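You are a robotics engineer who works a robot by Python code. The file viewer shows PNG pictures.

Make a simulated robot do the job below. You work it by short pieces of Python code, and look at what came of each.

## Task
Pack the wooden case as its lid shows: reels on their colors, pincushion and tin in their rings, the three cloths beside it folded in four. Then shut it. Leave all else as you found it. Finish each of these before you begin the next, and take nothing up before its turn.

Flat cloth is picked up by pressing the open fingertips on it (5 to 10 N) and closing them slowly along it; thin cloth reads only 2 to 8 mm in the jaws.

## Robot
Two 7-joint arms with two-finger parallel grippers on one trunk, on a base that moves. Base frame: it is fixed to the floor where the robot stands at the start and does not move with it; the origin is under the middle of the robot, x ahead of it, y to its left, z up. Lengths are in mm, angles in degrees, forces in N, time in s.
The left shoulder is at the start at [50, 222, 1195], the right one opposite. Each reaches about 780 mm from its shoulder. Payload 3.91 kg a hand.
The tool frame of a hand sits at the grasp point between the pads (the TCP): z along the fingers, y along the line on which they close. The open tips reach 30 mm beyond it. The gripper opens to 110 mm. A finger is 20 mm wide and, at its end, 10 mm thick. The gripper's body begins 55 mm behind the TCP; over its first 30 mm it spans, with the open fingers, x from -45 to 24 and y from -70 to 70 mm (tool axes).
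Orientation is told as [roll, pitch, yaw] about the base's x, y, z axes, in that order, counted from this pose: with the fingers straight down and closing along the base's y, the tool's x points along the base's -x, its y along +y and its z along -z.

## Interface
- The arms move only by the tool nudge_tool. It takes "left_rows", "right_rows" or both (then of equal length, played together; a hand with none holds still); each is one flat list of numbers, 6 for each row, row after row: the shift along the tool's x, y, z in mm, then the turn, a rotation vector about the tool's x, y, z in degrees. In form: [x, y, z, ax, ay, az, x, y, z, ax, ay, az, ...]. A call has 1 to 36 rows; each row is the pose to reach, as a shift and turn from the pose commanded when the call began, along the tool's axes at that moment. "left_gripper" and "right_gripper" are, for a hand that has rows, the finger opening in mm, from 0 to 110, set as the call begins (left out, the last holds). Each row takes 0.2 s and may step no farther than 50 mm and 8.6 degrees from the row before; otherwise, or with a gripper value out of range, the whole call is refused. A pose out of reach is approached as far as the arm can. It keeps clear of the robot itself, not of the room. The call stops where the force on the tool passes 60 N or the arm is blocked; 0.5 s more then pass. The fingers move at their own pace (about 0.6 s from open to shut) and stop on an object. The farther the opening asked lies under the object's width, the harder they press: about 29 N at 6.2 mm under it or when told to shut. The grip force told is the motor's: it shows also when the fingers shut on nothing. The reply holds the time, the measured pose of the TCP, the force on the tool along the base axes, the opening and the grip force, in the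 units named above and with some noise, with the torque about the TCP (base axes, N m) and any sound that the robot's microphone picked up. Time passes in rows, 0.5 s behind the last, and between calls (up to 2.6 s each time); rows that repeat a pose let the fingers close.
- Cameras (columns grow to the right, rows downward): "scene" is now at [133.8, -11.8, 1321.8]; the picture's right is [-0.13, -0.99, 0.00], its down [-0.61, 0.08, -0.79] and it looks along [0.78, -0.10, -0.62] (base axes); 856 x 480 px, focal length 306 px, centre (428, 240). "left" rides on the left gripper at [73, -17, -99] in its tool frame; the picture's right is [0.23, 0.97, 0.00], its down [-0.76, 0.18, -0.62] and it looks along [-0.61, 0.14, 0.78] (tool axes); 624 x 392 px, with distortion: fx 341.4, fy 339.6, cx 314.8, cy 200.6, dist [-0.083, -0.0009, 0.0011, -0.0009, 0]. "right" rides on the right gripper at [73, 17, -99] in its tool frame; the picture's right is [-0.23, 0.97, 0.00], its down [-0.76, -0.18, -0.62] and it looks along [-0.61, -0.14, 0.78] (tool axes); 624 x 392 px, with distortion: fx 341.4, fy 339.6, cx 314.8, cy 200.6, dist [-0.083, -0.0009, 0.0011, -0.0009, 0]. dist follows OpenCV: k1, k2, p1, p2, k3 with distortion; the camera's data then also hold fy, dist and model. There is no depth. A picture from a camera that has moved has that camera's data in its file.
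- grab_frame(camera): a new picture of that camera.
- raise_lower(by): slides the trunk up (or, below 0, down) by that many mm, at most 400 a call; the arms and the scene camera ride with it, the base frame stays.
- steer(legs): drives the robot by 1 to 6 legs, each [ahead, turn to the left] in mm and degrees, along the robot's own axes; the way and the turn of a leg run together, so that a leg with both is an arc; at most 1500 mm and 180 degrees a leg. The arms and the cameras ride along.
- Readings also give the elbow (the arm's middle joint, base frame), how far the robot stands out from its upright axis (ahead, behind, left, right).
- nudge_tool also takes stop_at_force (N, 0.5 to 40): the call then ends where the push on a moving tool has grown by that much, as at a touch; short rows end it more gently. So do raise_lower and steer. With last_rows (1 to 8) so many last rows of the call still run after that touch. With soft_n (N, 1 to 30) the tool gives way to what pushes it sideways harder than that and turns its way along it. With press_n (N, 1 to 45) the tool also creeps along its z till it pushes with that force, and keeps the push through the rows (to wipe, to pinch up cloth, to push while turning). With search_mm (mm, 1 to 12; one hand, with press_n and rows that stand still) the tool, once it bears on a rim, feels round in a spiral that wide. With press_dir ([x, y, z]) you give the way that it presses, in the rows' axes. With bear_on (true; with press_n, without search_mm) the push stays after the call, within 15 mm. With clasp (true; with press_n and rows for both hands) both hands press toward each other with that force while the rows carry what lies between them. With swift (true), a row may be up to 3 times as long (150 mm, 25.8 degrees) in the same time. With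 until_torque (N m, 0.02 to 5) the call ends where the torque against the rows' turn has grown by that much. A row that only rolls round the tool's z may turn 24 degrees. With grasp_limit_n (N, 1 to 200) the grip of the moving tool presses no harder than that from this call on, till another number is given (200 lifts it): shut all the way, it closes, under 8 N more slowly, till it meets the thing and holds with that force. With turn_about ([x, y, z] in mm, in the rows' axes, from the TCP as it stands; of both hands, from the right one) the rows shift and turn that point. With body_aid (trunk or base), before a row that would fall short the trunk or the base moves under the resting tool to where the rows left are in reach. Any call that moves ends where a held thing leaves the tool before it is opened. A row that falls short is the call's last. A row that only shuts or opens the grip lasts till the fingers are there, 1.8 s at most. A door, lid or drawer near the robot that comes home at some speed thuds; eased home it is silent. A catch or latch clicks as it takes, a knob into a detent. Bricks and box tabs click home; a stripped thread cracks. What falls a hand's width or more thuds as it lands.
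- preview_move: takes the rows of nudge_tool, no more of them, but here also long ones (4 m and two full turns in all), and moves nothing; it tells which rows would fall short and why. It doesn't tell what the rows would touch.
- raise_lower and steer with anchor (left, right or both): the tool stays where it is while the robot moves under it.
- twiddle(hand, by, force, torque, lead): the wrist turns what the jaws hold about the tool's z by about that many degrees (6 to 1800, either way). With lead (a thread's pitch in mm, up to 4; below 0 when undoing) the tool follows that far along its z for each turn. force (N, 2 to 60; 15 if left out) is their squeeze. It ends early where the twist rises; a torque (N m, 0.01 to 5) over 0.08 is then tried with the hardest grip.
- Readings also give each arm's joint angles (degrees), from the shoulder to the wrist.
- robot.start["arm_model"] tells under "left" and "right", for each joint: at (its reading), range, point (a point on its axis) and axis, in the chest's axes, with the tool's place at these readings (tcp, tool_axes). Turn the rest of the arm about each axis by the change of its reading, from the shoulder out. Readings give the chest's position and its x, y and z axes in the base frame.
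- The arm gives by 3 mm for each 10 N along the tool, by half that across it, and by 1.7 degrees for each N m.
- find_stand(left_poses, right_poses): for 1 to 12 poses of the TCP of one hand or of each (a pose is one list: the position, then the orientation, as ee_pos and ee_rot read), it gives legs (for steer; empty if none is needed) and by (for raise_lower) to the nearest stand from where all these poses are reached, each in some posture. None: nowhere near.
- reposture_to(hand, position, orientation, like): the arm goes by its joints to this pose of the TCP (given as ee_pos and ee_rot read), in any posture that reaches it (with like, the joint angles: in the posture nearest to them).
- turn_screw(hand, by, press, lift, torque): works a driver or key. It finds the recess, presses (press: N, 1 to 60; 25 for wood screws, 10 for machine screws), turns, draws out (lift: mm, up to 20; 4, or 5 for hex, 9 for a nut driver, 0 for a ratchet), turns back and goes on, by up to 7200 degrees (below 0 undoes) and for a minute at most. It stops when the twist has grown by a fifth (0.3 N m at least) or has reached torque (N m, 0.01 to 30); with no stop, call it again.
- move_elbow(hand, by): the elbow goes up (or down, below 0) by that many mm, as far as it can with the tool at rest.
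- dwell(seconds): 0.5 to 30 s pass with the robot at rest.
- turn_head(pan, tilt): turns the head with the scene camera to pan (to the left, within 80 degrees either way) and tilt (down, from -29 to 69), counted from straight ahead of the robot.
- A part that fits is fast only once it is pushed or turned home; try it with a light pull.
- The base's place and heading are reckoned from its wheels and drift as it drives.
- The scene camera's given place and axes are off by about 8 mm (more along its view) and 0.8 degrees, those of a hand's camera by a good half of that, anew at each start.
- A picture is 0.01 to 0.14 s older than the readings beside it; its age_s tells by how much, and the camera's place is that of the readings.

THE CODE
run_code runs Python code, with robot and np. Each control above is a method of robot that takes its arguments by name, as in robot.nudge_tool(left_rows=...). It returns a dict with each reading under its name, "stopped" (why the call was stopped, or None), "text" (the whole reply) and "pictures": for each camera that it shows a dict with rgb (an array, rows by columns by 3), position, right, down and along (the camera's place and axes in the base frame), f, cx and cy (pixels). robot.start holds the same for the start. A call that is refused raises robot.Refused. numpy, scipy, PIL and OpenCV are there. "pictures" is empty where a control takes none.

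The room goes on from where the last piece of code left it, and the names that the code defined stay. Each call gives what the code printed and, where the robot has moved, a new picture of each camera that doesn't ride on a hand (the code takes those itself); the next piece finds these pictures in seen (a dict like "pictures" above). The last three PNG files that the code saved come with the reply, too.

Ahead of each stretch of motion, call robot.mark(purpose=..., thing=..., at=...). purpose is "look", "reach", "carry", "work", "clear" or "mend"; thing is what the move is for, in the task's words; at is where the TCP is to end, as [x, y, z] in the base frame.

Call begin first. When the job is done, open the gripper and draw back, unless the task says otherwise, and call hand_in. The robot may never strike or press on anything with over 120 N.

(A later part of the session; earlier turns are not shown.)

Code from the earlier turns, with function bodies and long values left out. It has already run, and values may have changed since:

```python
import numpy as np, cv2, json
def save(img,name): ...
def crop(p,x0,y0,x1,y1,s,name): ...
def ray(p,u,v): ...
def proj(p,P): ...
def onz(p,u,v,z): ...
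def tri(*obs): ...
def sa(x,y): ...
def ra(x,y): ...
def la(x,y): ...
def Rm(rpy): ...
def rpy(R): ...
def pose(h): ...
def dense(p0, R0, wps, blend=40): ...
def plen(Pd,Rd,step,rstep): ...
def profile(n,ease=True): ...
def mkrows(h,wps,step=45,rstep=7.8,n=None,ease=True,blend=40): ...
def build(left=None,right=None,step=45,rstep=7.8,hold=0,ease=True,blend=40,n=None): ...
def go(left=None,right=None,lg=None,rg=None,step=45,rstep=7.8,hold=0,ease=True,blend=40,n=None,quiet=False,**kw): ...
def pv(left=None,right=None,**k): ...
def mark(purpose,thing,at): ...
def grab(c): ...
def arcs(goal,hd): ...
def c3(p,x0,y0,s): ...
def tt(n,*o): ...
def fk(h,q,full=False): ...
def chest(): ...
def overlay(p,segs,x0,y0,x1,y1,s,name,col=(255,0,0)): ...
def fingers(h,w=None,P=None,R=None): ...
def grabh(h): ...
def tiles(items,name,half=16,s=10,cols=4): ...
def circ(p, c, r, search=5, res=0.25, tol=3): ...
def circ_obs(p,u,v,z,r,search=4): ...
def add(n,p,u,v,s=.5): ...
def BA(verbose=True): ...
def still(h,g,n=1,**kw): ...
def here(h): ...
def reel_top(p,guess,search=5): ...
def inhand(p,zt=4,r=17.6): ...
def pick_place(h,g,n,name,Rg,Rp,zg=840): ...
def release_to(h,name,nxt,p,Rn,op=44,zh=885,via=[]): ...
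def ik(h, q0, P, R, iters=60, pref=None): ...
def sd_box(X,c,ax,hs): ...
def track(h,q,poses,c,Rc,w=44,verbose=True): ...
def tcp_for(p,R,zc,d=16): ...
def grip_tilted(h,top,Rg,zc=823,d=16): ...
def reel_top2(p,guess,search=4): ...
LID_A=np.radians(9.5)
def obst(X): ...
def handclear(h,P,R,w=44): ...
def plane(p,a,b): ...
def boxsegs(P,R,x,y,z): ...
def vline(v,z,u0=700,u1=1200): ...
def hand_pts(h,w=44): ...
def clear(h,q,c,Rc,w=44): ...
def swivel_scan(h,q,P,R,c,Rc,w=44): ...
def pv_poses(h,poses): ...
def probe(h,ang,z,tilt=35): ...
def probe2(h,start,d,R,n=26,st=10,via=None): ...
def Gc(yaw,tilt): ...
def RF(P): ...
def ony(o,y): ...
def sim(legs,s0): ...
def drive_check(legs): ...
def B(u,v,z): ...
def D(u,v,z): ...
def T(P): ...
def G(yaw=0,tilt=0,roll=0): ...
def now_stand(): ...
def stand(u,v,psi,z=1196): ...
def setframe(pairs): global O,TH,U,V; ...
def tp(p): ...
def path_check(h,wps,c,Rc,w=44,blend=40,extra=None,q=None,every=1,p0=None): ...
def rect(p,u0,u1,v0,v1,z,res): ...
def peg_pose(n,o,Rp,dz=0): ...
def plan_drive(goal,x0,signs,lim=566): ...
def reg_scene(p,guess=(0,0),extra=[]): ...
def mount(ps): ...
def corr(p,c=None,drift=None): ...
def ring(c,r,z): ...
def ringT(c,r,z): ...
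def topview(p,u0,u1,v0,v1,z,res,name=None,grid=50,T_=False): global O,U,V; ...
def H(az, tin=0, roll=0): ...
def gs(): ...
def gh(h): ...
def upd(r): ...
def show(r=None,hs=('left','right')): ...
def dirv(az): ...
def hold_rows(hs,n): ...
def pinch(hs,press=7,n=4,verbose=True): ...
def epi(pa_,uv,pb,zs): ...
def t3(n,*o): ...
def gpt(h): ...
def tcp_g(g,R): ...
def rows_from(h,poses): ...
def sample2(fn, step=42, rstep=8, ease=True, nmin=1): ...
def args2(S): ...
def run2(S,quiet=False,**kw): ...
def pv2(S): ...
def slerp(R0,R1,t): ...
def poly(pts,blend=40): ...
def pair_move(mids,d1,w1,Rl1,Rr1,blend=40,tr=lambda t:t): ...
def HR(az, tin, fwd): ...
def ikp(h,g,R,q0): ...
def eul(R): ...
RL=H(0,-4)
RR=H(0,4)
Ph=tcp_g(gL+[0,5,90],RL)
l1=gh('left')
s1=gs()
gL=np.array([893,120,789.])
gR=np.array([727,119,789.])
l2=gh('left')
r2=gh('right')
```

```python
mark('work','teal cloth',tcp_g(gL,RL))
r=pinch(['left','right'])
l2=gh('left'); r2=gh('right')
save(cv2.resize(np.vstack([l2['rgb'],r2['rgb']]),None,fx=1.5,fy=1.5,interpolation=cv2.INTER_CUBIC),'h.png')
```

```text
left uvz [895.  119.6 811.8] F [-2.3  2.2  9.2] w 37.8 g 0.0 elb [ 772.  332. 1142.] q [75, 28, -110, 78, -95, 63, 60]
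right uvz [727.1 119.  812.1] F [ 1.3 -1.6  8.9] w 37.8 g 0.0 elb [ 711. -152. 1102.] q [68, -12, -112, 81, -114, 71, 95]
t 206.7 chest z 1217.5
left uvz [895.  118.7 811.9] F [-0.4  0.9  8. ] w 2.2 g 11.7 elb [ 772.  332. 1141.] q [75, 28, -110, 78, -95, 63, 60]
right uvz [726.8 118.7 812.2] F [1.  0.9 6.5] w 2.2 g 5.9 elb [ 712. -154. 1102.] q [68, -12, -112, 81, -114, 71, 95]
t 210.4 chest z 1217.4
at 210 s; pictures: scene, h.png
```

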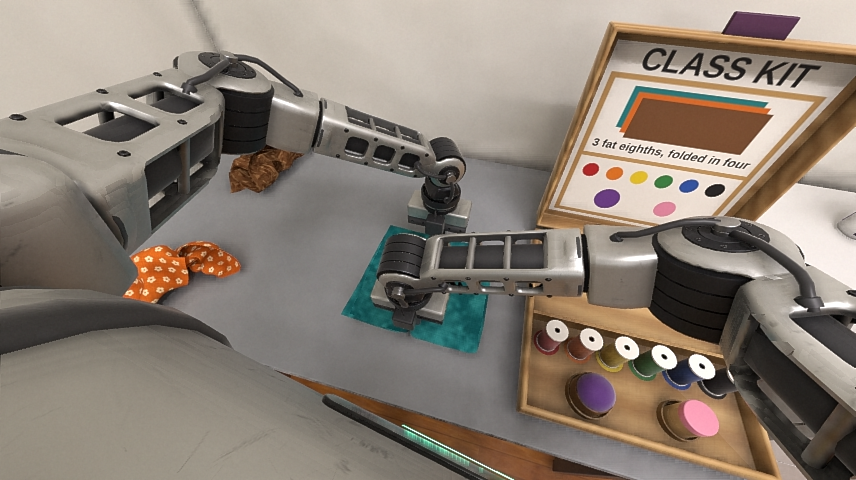

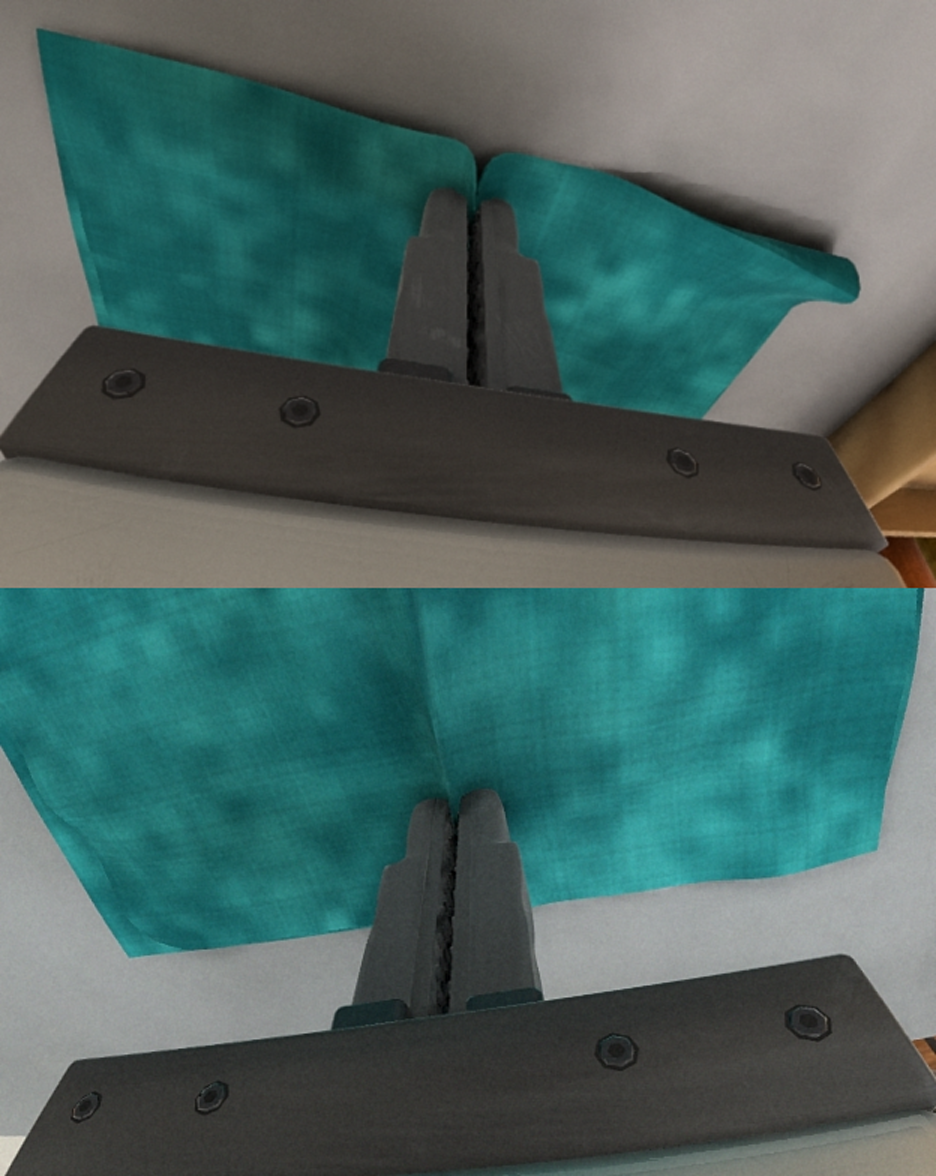

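```python
print(gpt('left'),gpt('right'))
mark('work','teal cloth',tcp_g([893,119,860],RL))
fn=pair_move([(811,119,862)],(1,0,0),170,RL,RR)
S=sample2(fn,step=22); r=run2(S)
l2=gh('left'); r2=gh('right'); s2=gs()
save(cv2.resize(np.vstack([l2['rgb'],r2['rgb']]),None,fx=1.5,fy=1.5,interpolation=cv2.INTER_CUBIC),'h.png')
crop(s2,320,190,520,380,5,'s.png')
```

```text
[893.8 118.8 791.9] [728.3 118.8 792.3]
left uvz [896.8 120.2 877.7] F [ 0.8  0.6 -1.6] w 2.2 g 11.3 elb [ 773.  350. 1175.] q [82, 32, -107, 86, -92, 70, 62]
right uvz [725.2 119.4 879.1] F [ 0.5 -2.1  0.9] w 2.2 g 6.2 elb [ 725. -161. 1136.] q [75, -11, -106, 89, -109, 78, 97]
t 211.8 chest z 1217.3
at 212 s; pictures: scene, h.png, s.png
```

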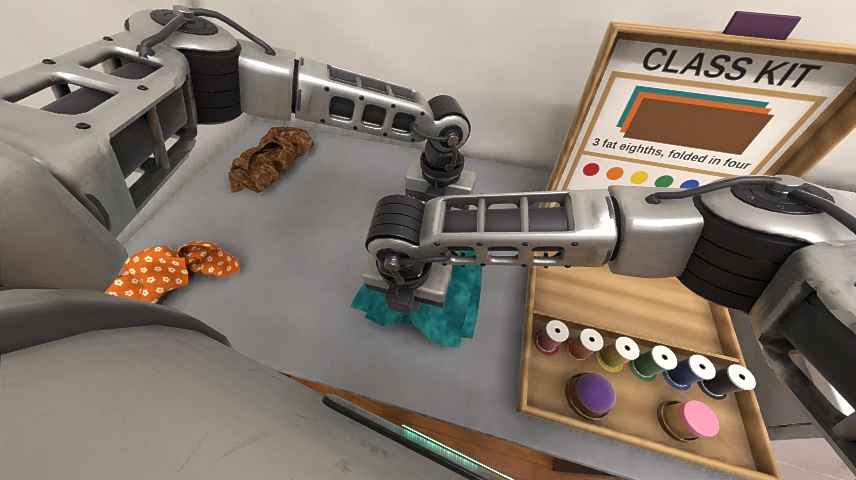

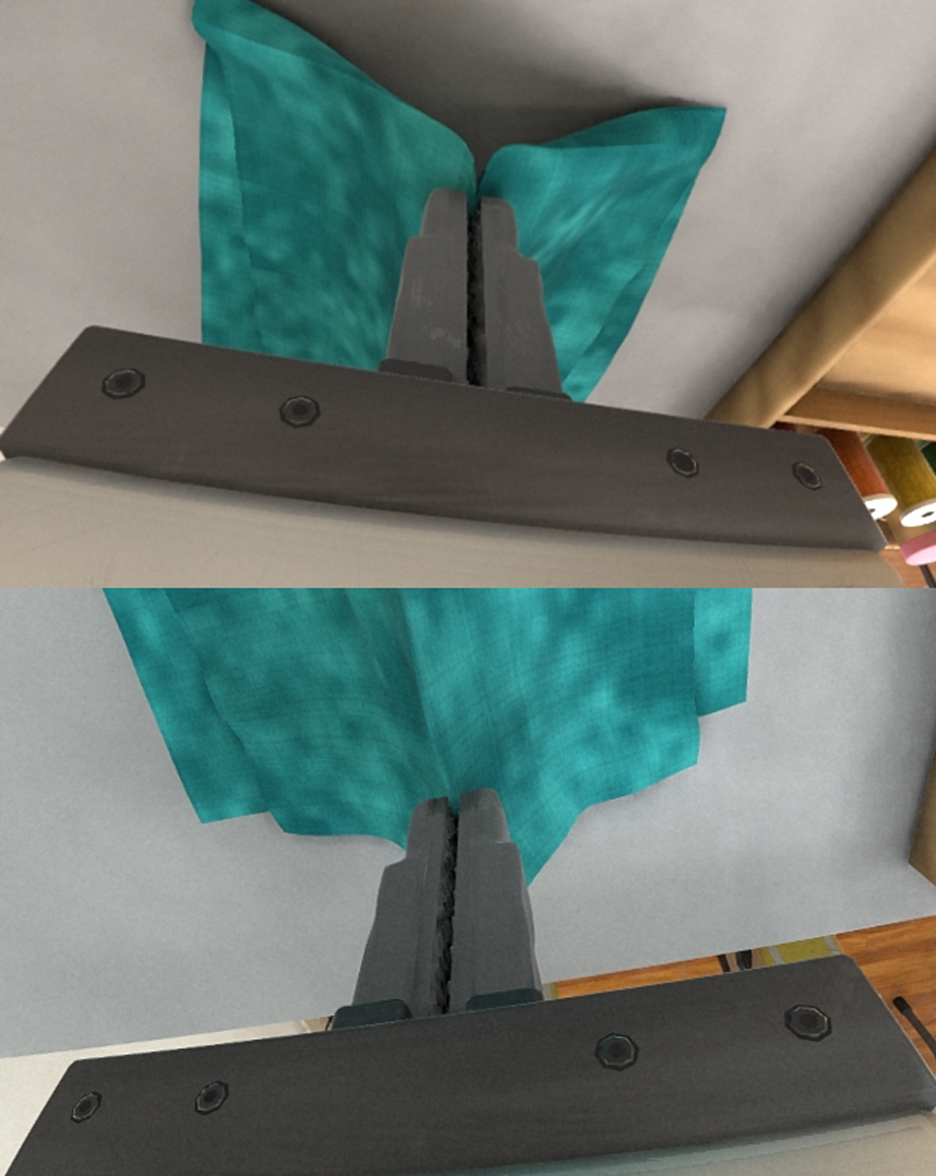

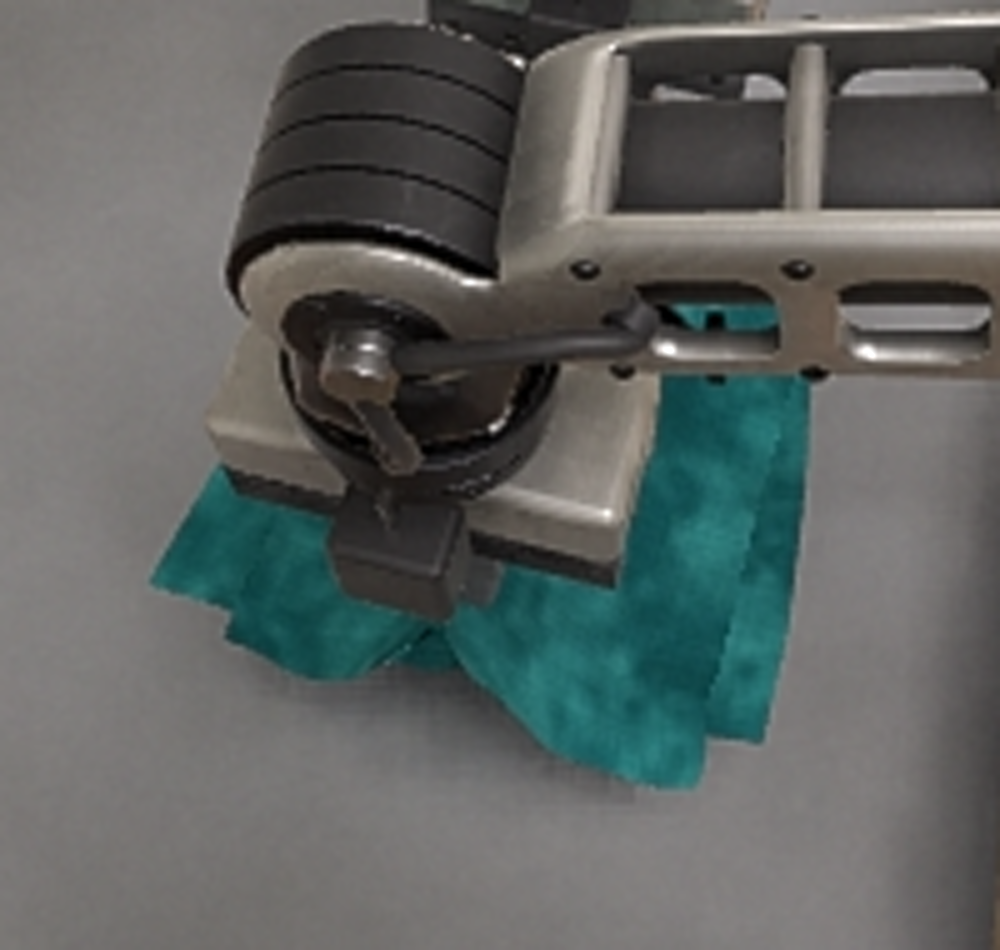

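```python
def shifted(p,uvz):
    q=dict(p); q['tcp']=(B(*uvz),p['tcp'][1]); return corr(q)
lp=shifted(l2,(895,118.7,811.9)); rp=shifted(r2,(726.8,118.7,812.2))
f=lambda p,x,y,z=781:T(onz(p,(x+.5)/1.5-.5,(y+.5)/1.5-.5,z)).round(0)
print('after pinch: far-left',f(lp,38,30),'left edge bottom',f(lp,93,325),'top',f(lp,101,323),'right edge',f(lp,703,418),'far right',f(lp,835,252))
print('near-left bottom',f(rp,130,369),'left edge',f(rp,0,157),'near-right',f(rp,877,262),'right edge',f(rp,922,2),f(rp,916,2),'near edge',f(rp,360,340),f(rp,540,316))
lq=corr(l2); rq=corr(r2)
print('now: bottom near-left',f(rq,202,235),'near-right',f(rq,746,112),'far-left',f(lq,200,30),'far-right',f(lq,725,108), f(lq,202,342),f(lq,578,402))
print('top near-left',f(rq,285,243,783),'near-right',f(rq,697,176,783))
# lid picture, rectified
up=np.array([np.sin(LID_A),0,np.cos(LID_A)]); 
sp=corr(s1)
def onplane(p,x,y,P0,n):
    o,d=ray(p,x,y); return T(o+d*((P0-o)@n)/(d@n))
P0=B(978+45,-240,821); n=D(np.cos(LID_A),0,-np.sin(LID_A))
pts=[onplane(sp,x/2,y/2,P0,n) for x,y in((1283,197),(1548,230),(1490,310),(1247,273))]
print(np.round(pts),[round(np.linalg.norm(pts[i]-pts[(i+1)%4])) for i in range(4)])
```

```text
after pinch: far-left [926. 234. 781.] left edge bottom [816. 246. 781.] top [818. 243. 781.] right edge [817.  -3. 781.] far right [909.   2. 781.]
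near-left bottom [702. 251. 781.] left edge [784. 243. 781.] near-right [693.  -4. 781.] right edge [768.  -4. 781.] [768.  -2. 781.] near edge [697. 161. 781.] [695. 102. 781.]
now: bottom near-left [719. 244. 781.] near-right [722.  11. 781.] far-left [911. 223. 781.] far-right [926.  27. 781.] [736. 243. 781.] [734.  16. 781.]
top near-left [708. 207. 783.] near-right [700.  31. 783.]
[[1064. -162. 1064.]
 [1064. -343. 1066.]
 [1053. -349. 1003.]
 [1053. -165. 1002.]] [181, 64, 185, 63]
at 212 s; pictures: none, as the robot has not moved
```

```python
mark('mend','teal cloth',tcp_g([893,119,793],RL))
fn=pair_move([(811,119,794)],(1,0,0),168,RL,RR)
S=sample2(fn,step=16); r=run2(S)
l3=gh('left'); r3=gh('right'); s3=gs()
def hh(l,r,n='h.png',k=1.5): save(cv2.resize(np.vstack([l['rgb'],r['rgb']]),None,fx=k,fy=k,interpolation=cv2.INTER_CUBIC),n)
hh(l3,r3); crop(s3,320,190,520,380,5,'s.png')
```

```text
left uvz [895.8 119.2 813.8] F [-1.3 -0.   0.2] w 2.2 g 11.2 elb [ 771.  334. 1140.] q [75, 29, -109, 78, -95, 64, 60]
right uvz [725.5 118.6 814. ] F [ 2.1 -1.5  0.3] w 2.2 g 6.2 elb [ 712. -153. 1101.] q [68, -12, -112, 81, -114, 72, 95]
t 213.5 chest z 1217.3
at 214 s; pictures: scene, h.png, s.png
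```

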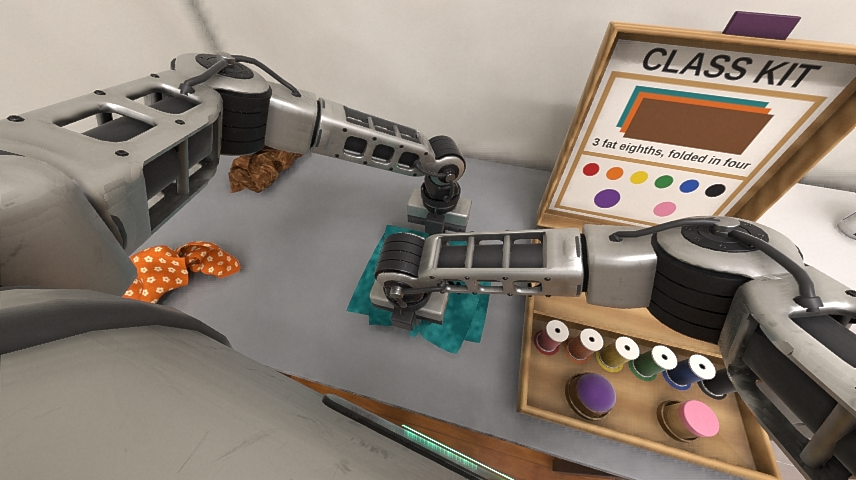

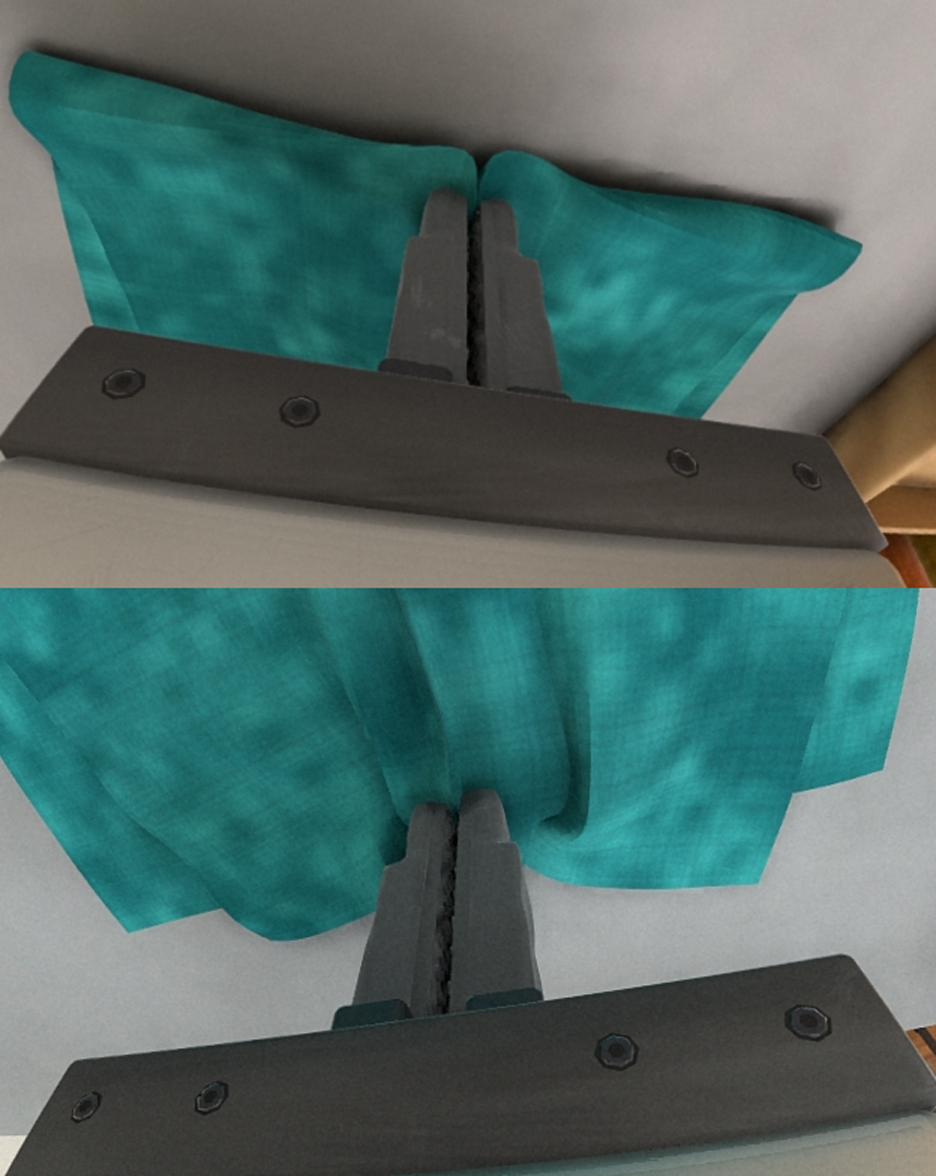

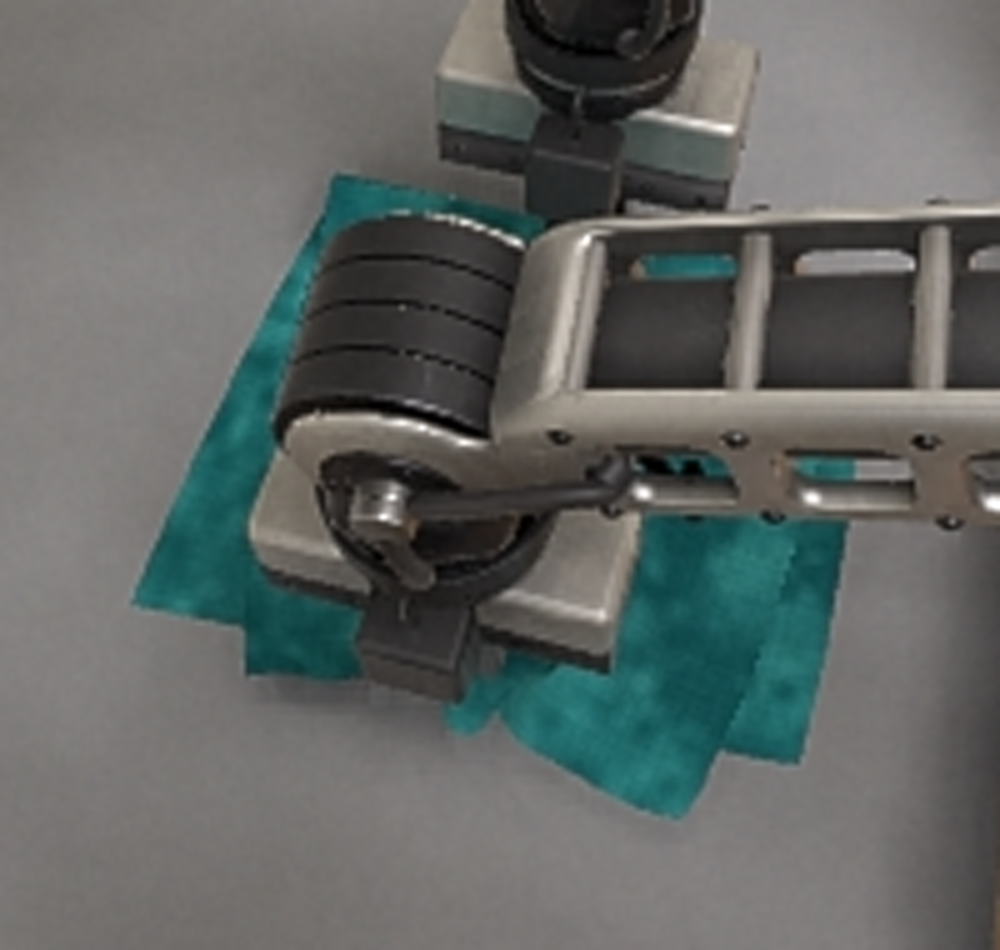

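```python
mark('mend','teal cloth',tcp_g([893,119,792],RL))
r=go(left=[(tcp_g([894,119,792.3],RL),RL)],right=[(tcp_g([727,119,792.3],RR),RR)],quiet=True)
r=upd(robot.nudge_tool(**hold_rows(['left','right'],3),left_gripper=80.,right_gripper=80.)); show(r)
l3=gh('left'); r3=gh('right'); s3=gs()
hh(l3,r3); crop(s3,320,190,520,380,5,'s.png')
```

```text
left uvz [895.9 118.7 812.2] F [-0.9  0.6  1.2] w 79.4 g 0.0 elb [ 771.  332. 1139.] q [74, 28, -109, 78, -95, 64, 59]
right uvz [725.3 118.7 812.9] F [ 2.  -1.9  0.2] w 80.0 g 0.1 elb [ 712. -153. 1101.] q [68, -12, -112, 81, -114, 72, 95]
t 215.4 chest z 1217.4
at 215 s; pictures: scene, h.png, s.png
```

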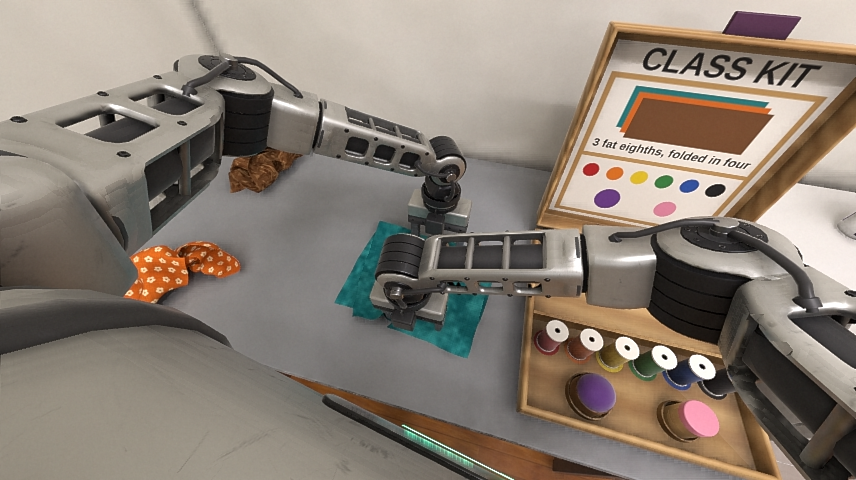

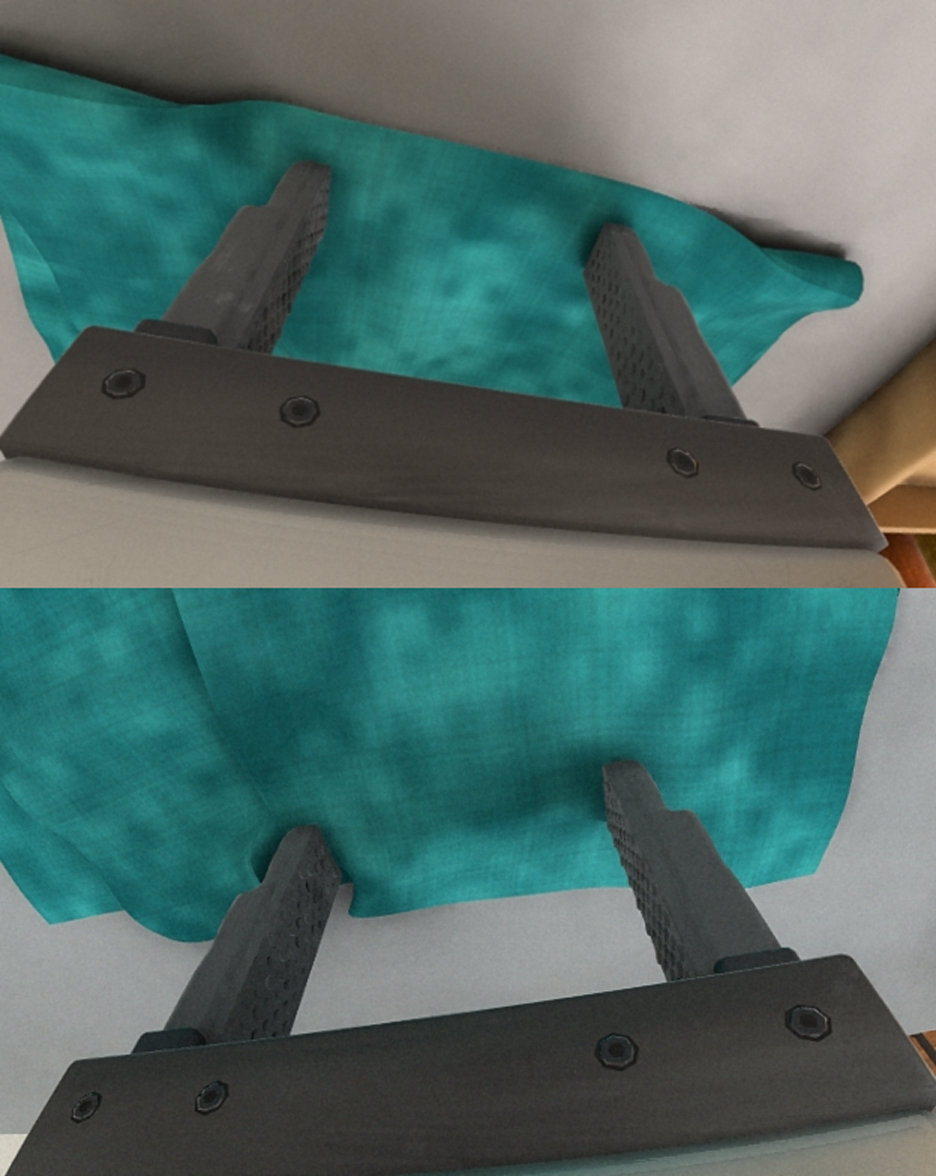

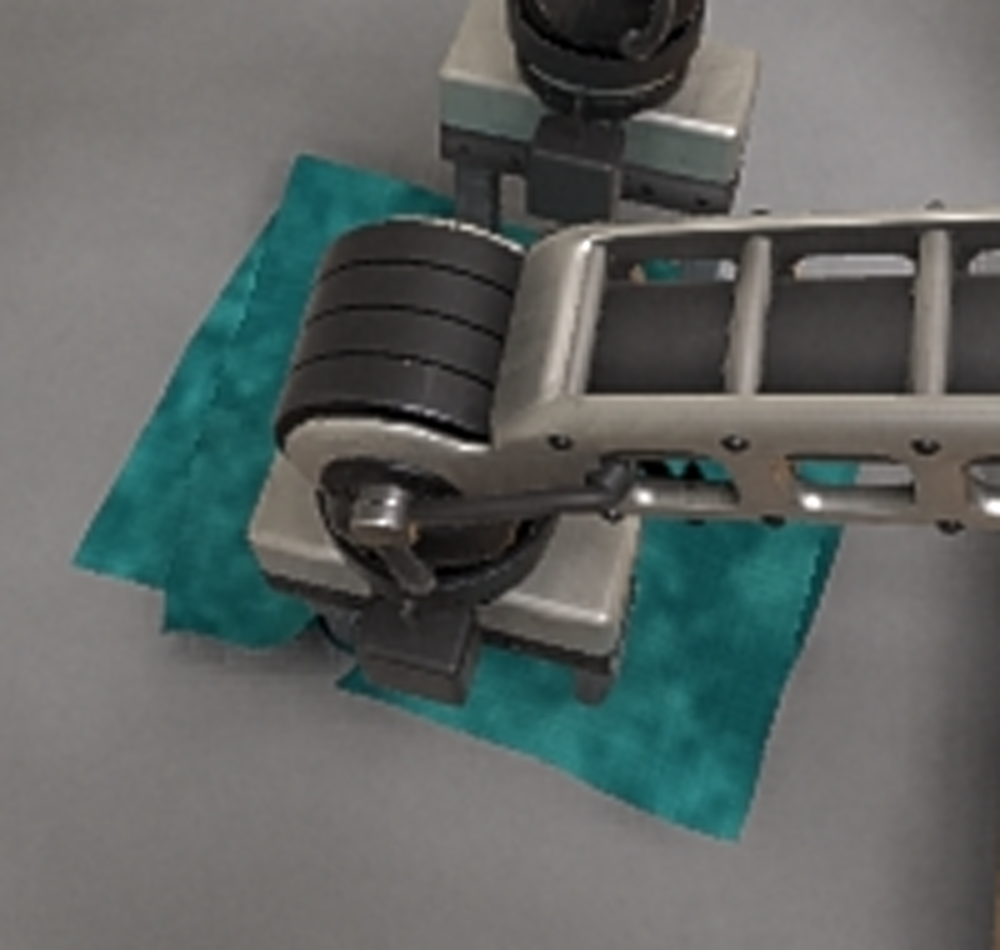

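```python
ims=[topview(corr(p),660,960,-40,320,781,0.6,None,grid=20) for p in (s3,l3,r3)]
save(np.hstack(ims),'top.png')
crop(r3,100,100,330,280,5,'r.png')
```

```text
at 215 s; pictures: top.png, r.png
```

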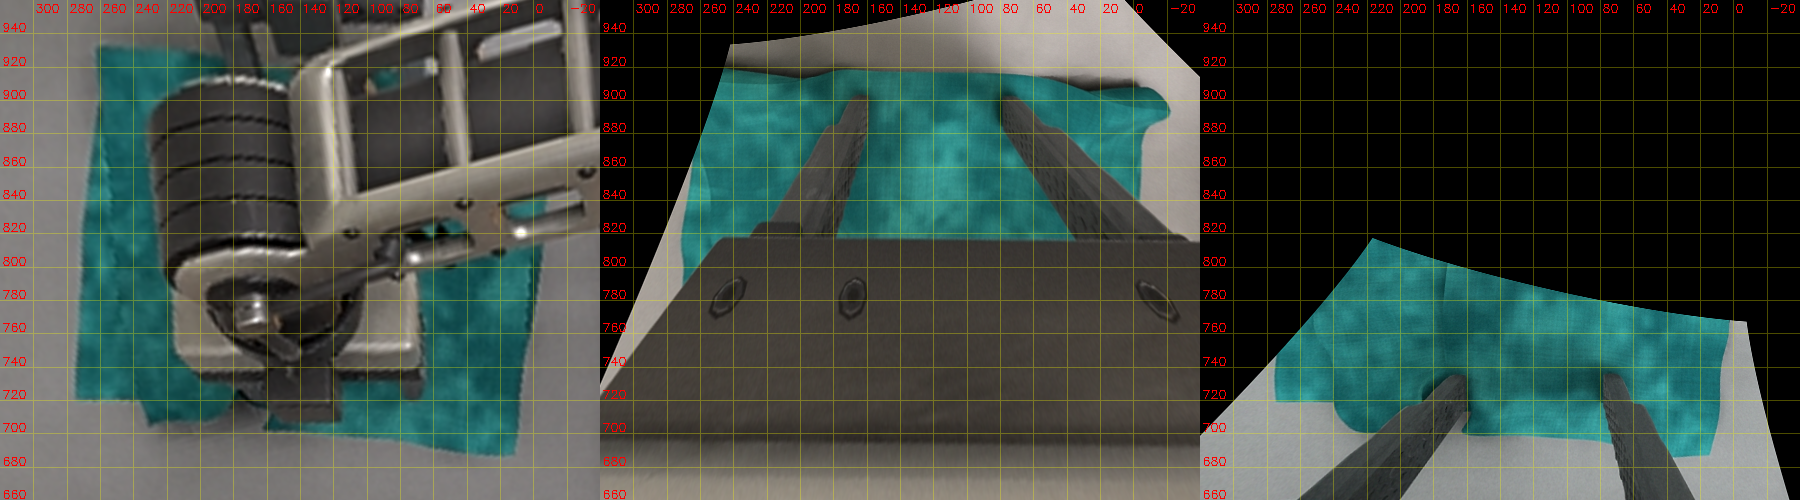

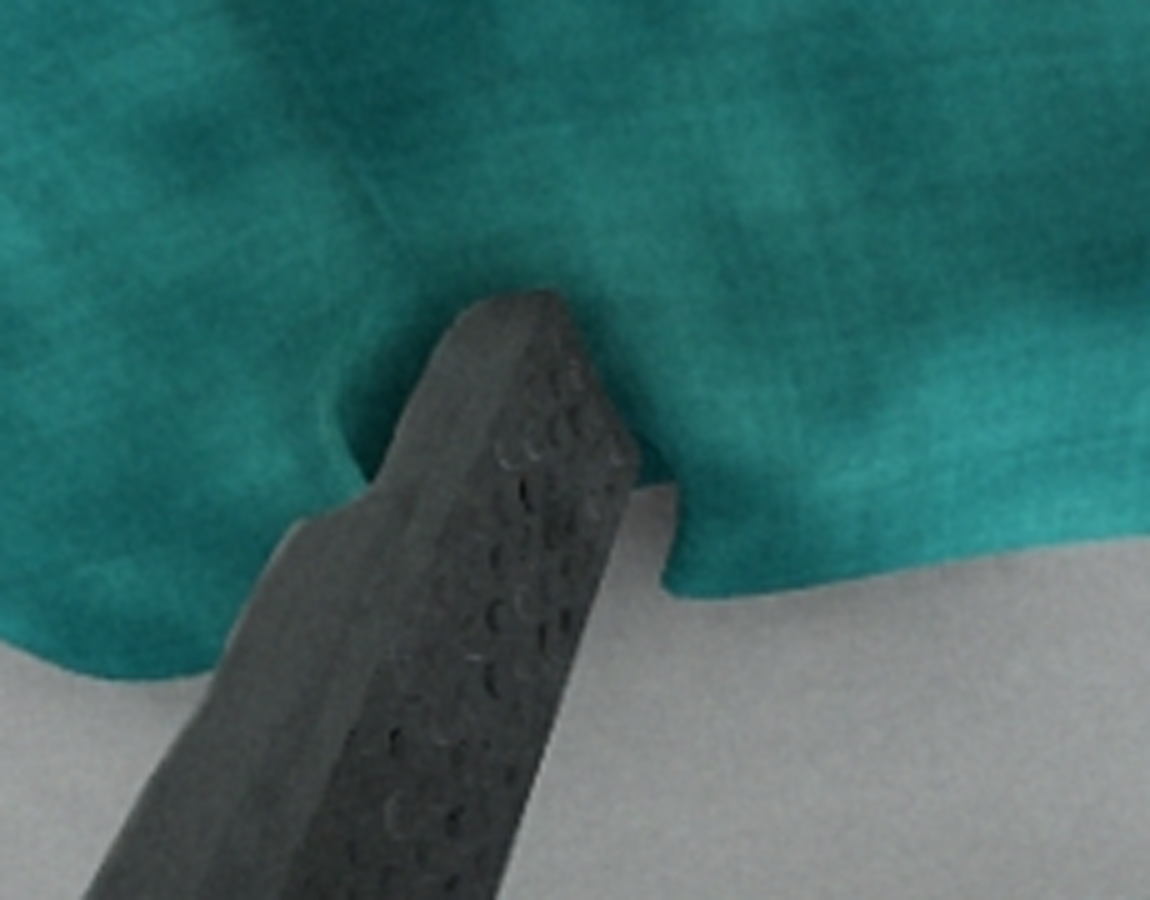

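```python
mark('mend','teal cloth',tcp_g([915,119,792],RL))
PL0,_=pose('left'); PR0,_=pose('right')
def sm(t): t=np.clip(t,0,1); return t*t*(3-2*t)
def fn(t):
    return {'left':(PL0+D(20,0,-.5)*sm((t-.35)/.65),RL),'right':(PR0+D(0,0,38)*sm(t/.5)+D(12,30,0)*sm((t-.3)/.7),RR)}
S={h:[fn(t)[h] for t in np.linspace(0,1,8)[1:]] for h in('left','right')}
r=run2(S)
l3=gh('left'); r3=gh('right'); s3=gs()
hh(l3,r3); save(np.hstack([topview(corr(p),660,960,-40,320,781,0.6,None,grid=20) for p in (s3,l3,r3)]),'top.png')
```

```text
left uvz [916.  118.6 812.1] F [-2.8  1.7  1.8] w 79.7 g 0.1 elb [ 774.  321. 1136.] q [74, 26, -108, 72, -93, 65, 56]
right uvz [737.6 149.1 850.5] F [0.  0.3 0.6] w 80.0 g 0.1 elb [ 713. -128. 1118.] q [70, -17, -107, 77, -110, 76, 93]
t 217.2 chest z 1217.4
at 217 s; pictures: scene, h.png, top.png
```

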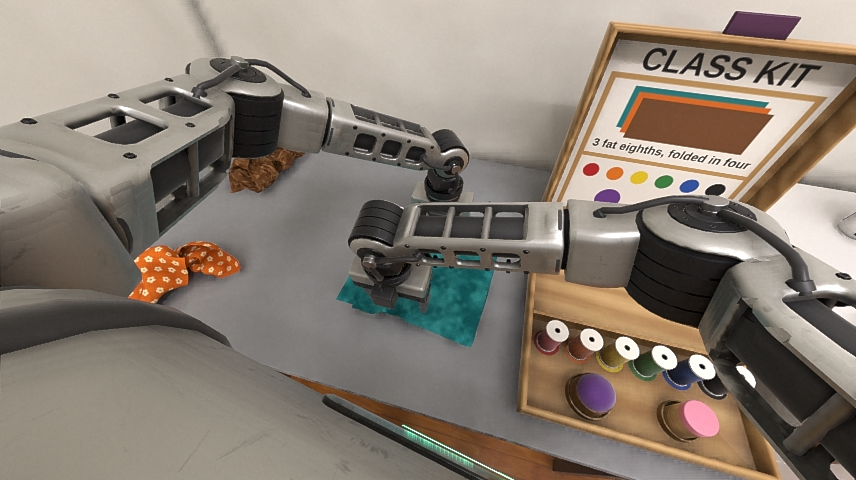

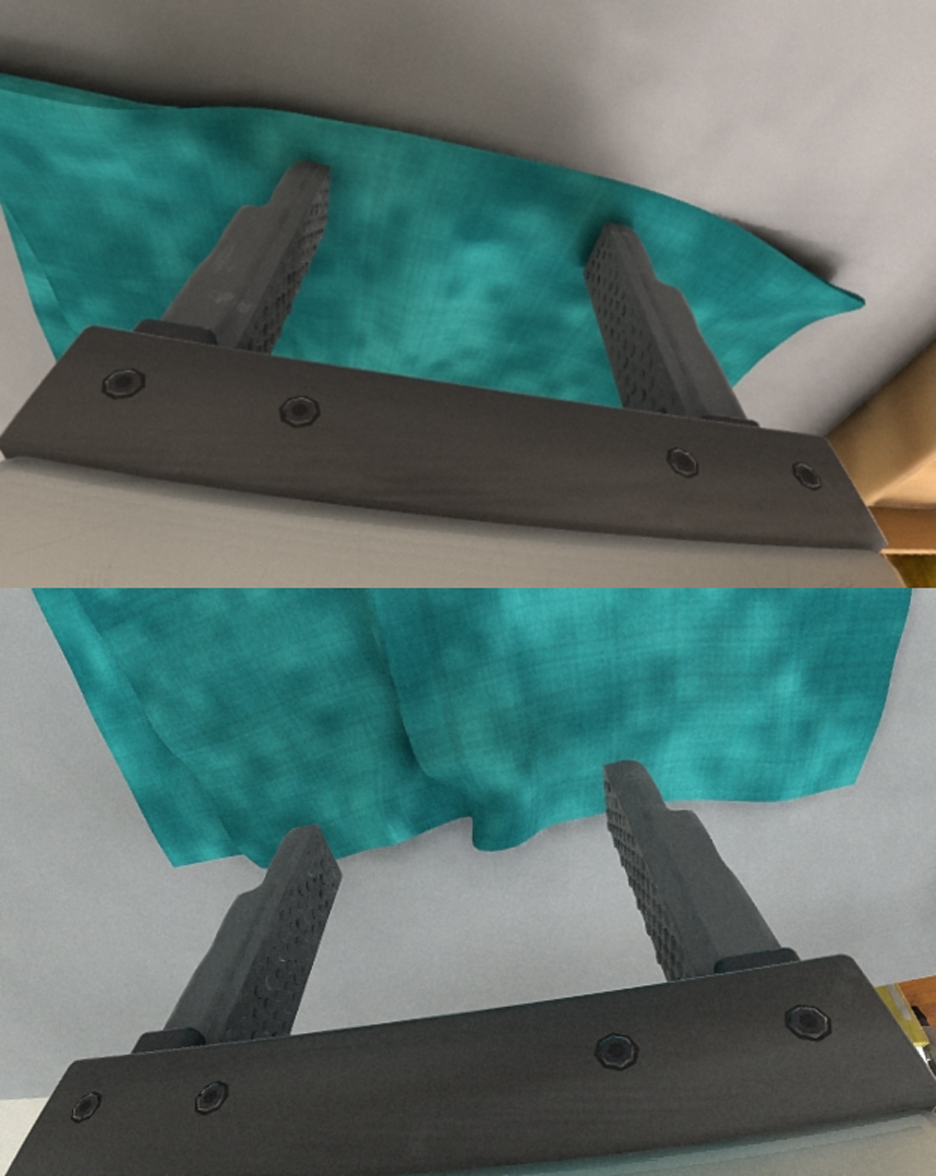

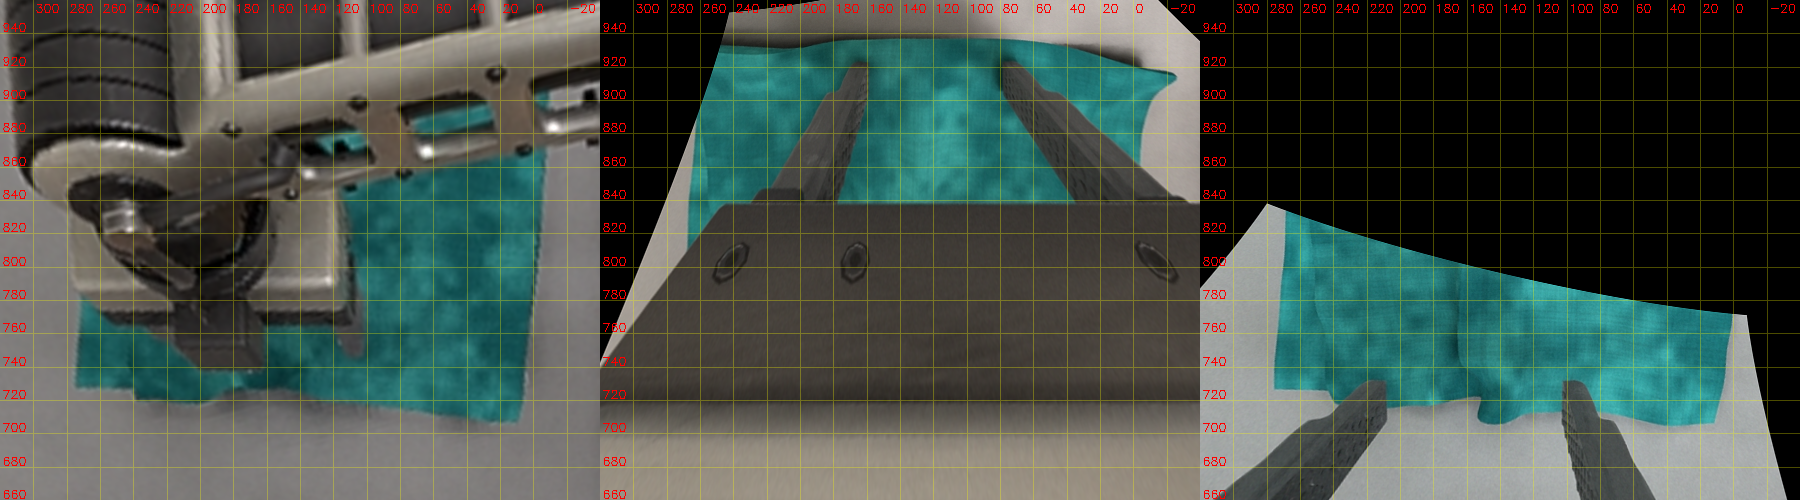

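```python
mark('mend','teal cloth',tcp_g([745,174,792],RR))
r=go(right=[(tcp_g([745,158,806],RR),RR),(tcp_g([745,158,791.6],RR),RR)],rg=76,step=25,blend=8)
r=go(right=[(tcp_g([745,174,791.6],RR),RR)],rg=108,n=1,hold=1)
l3=gh('left'); r3=gh('right'); s3=gs()
hh(l3,r3); save(np.hstack([topview(corr(p),660,960,-40,320,781,0.6,None,grid=20) for p in (s3,l3,r3)]),'top.png')
```

```text
right uvz [743.6 158.2 812.1] F [ 1.1 -0.8  3.8] w 74.2 g 0.2 elb [ 701. -112. 1098.] q [66, -20, -110, 68, -112, 71, 89]
t 218.4 chest z 1217.4
right uvz [743.7 173.1 812. ] F [ 1.9 -1.9  3.9] w 108.2 g 0.1 elb [ 682. -103. 1069.] q [58, -21, -102, 64, -122, 78, 84]
t 219.4 chest z 1217.3
at 219 s; pictures: scene, h.png, top.png
```

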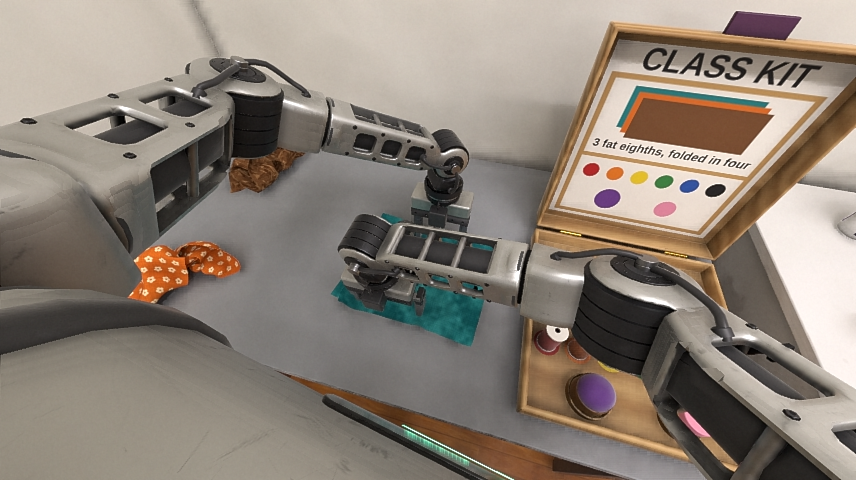

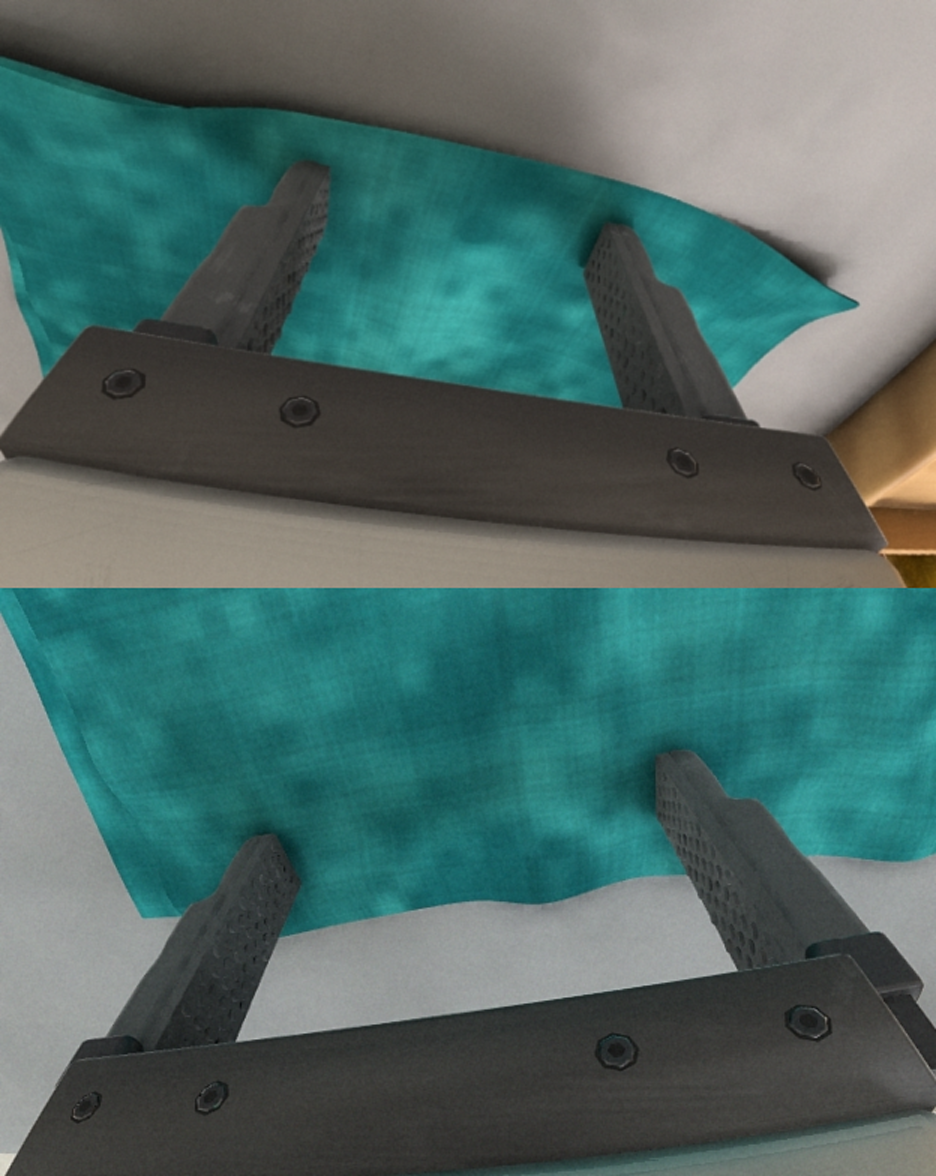

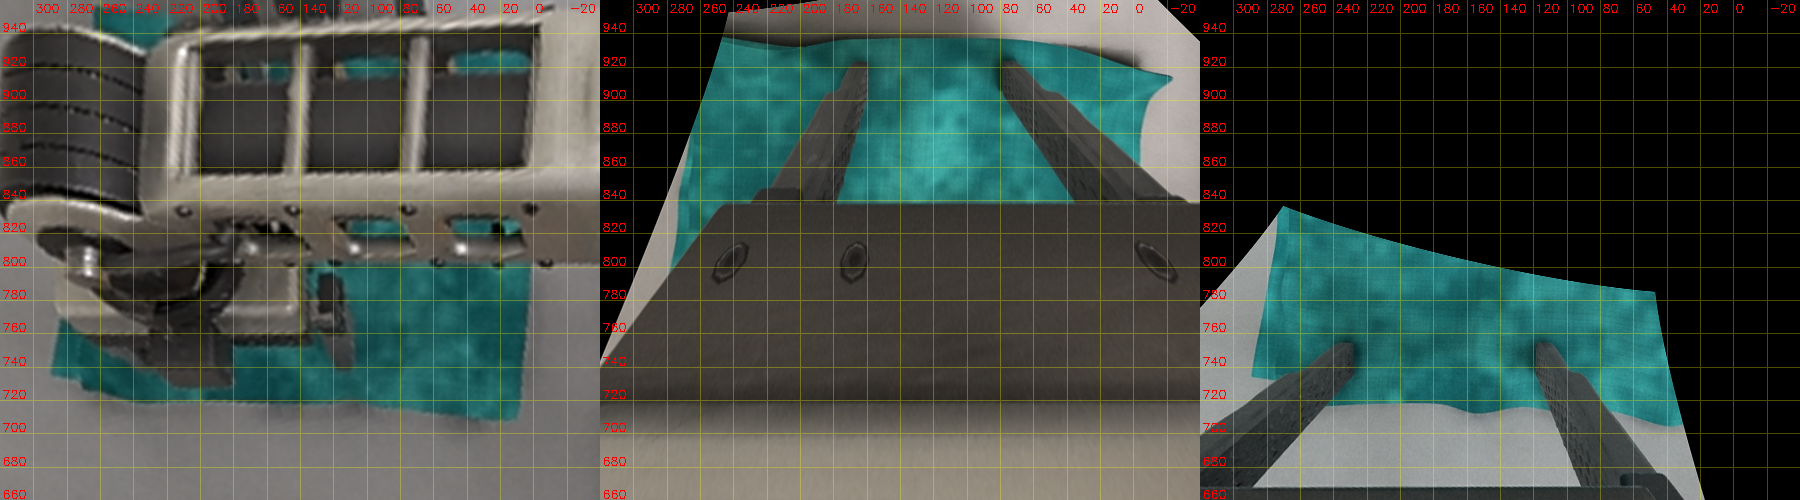

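```python
RL=H(-6,-4); RR=H(-6,4)
gL=np.array([908,129,792.]); gR=np.array([748,147,792.])
mark('reach','teal cloth',tcp_g(gL,RL))
RL0=pose('left')[1]; RR0=pose('right')[1]
r=go(left=[(pose('left')[0]+D(0,0,14),RL0)],right=[(pose('right')[0]+D(0,0,14),RR0)],n=1,quiet=True)
r=go(left=[(tcp_g(gL+[0,0,14],RL),RL),(tcp_g(gL+[0,0,1],RL),RL)],right=[(tcp_g(gR+[0,0,14],RR),RR),(tcp_g(gR+[0,0,1],RR),RR)],lg=72,rg=72,step=18,blend=8)
mark('work','teal cloth',tcp_g(gL,RL))
r=upd(robot.nudge_tool(**hold_rows(['left','right'],3),press_n=8)); show(r)
r=upd(robot.nudge_tool(**hold_rows(['left','right'],5),left_gripper=0.,right_gripper=0.,press_n=8,grasp_limit_n=7)); show(r)
l3=gh('left'); r3=gh('right'); s3=gs()
hh(l3,r3); save(np.hstack([topview(corr(p),660,960,-40,320,781,0.6,None,grid=20) for p in (s3,l3,r3)]),'top.png')
```

```text
left uvz [909.9 128.7 813. ] F [-0.   0.5 -0.2] w 73.6 g 0.1 elb [ 771.  332. 1139.] q [74, 28, -108, 74, -94, 65, 50]
right uvz [746.8 146.4 813.4] F [ 0.4 -0.6  0. ] w 93.1 g 0.1 elb [ 689. -131. 1067.] q [58, -16, -101, 70, -122, 79, 91]
t 221.2 chest z 1217.3
left uvz [909.9 128.7 811.9] F [-1.4  0.9  9.3] w 70.7 g 0.5 elb [ 772.  331. 1138.] q [74, 28, -108, 74, -94, 65, 50]
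right uvz [745.9 147.5 811.9] F [ 0.1 -1.3  9.4] w 76.5 g 1.1 elb [ 688. -129. 1066.] q [58, -16, -101, 70, -123, 79, 91]
t 222.3 chest z 1217.4
left uvz [909.9 127.7 811.8] F [0.3 0.5 7.6] w 4.5 g 8.4 elb [ 771.  332. 1138.] q [74, 28, -108, 75, -95, 64, 50]
right uvz [746.2 147.4 811.9] F [ 2.6 -1.8  8. ] w 13.1 g 5.2 elb [ 688. -129. 1066.] q [58, -16, -101, 70, -122, 79, 91]
t 228.2 chest z 1217.3
at 228 s; pictures: scene, h.png, top.png
```

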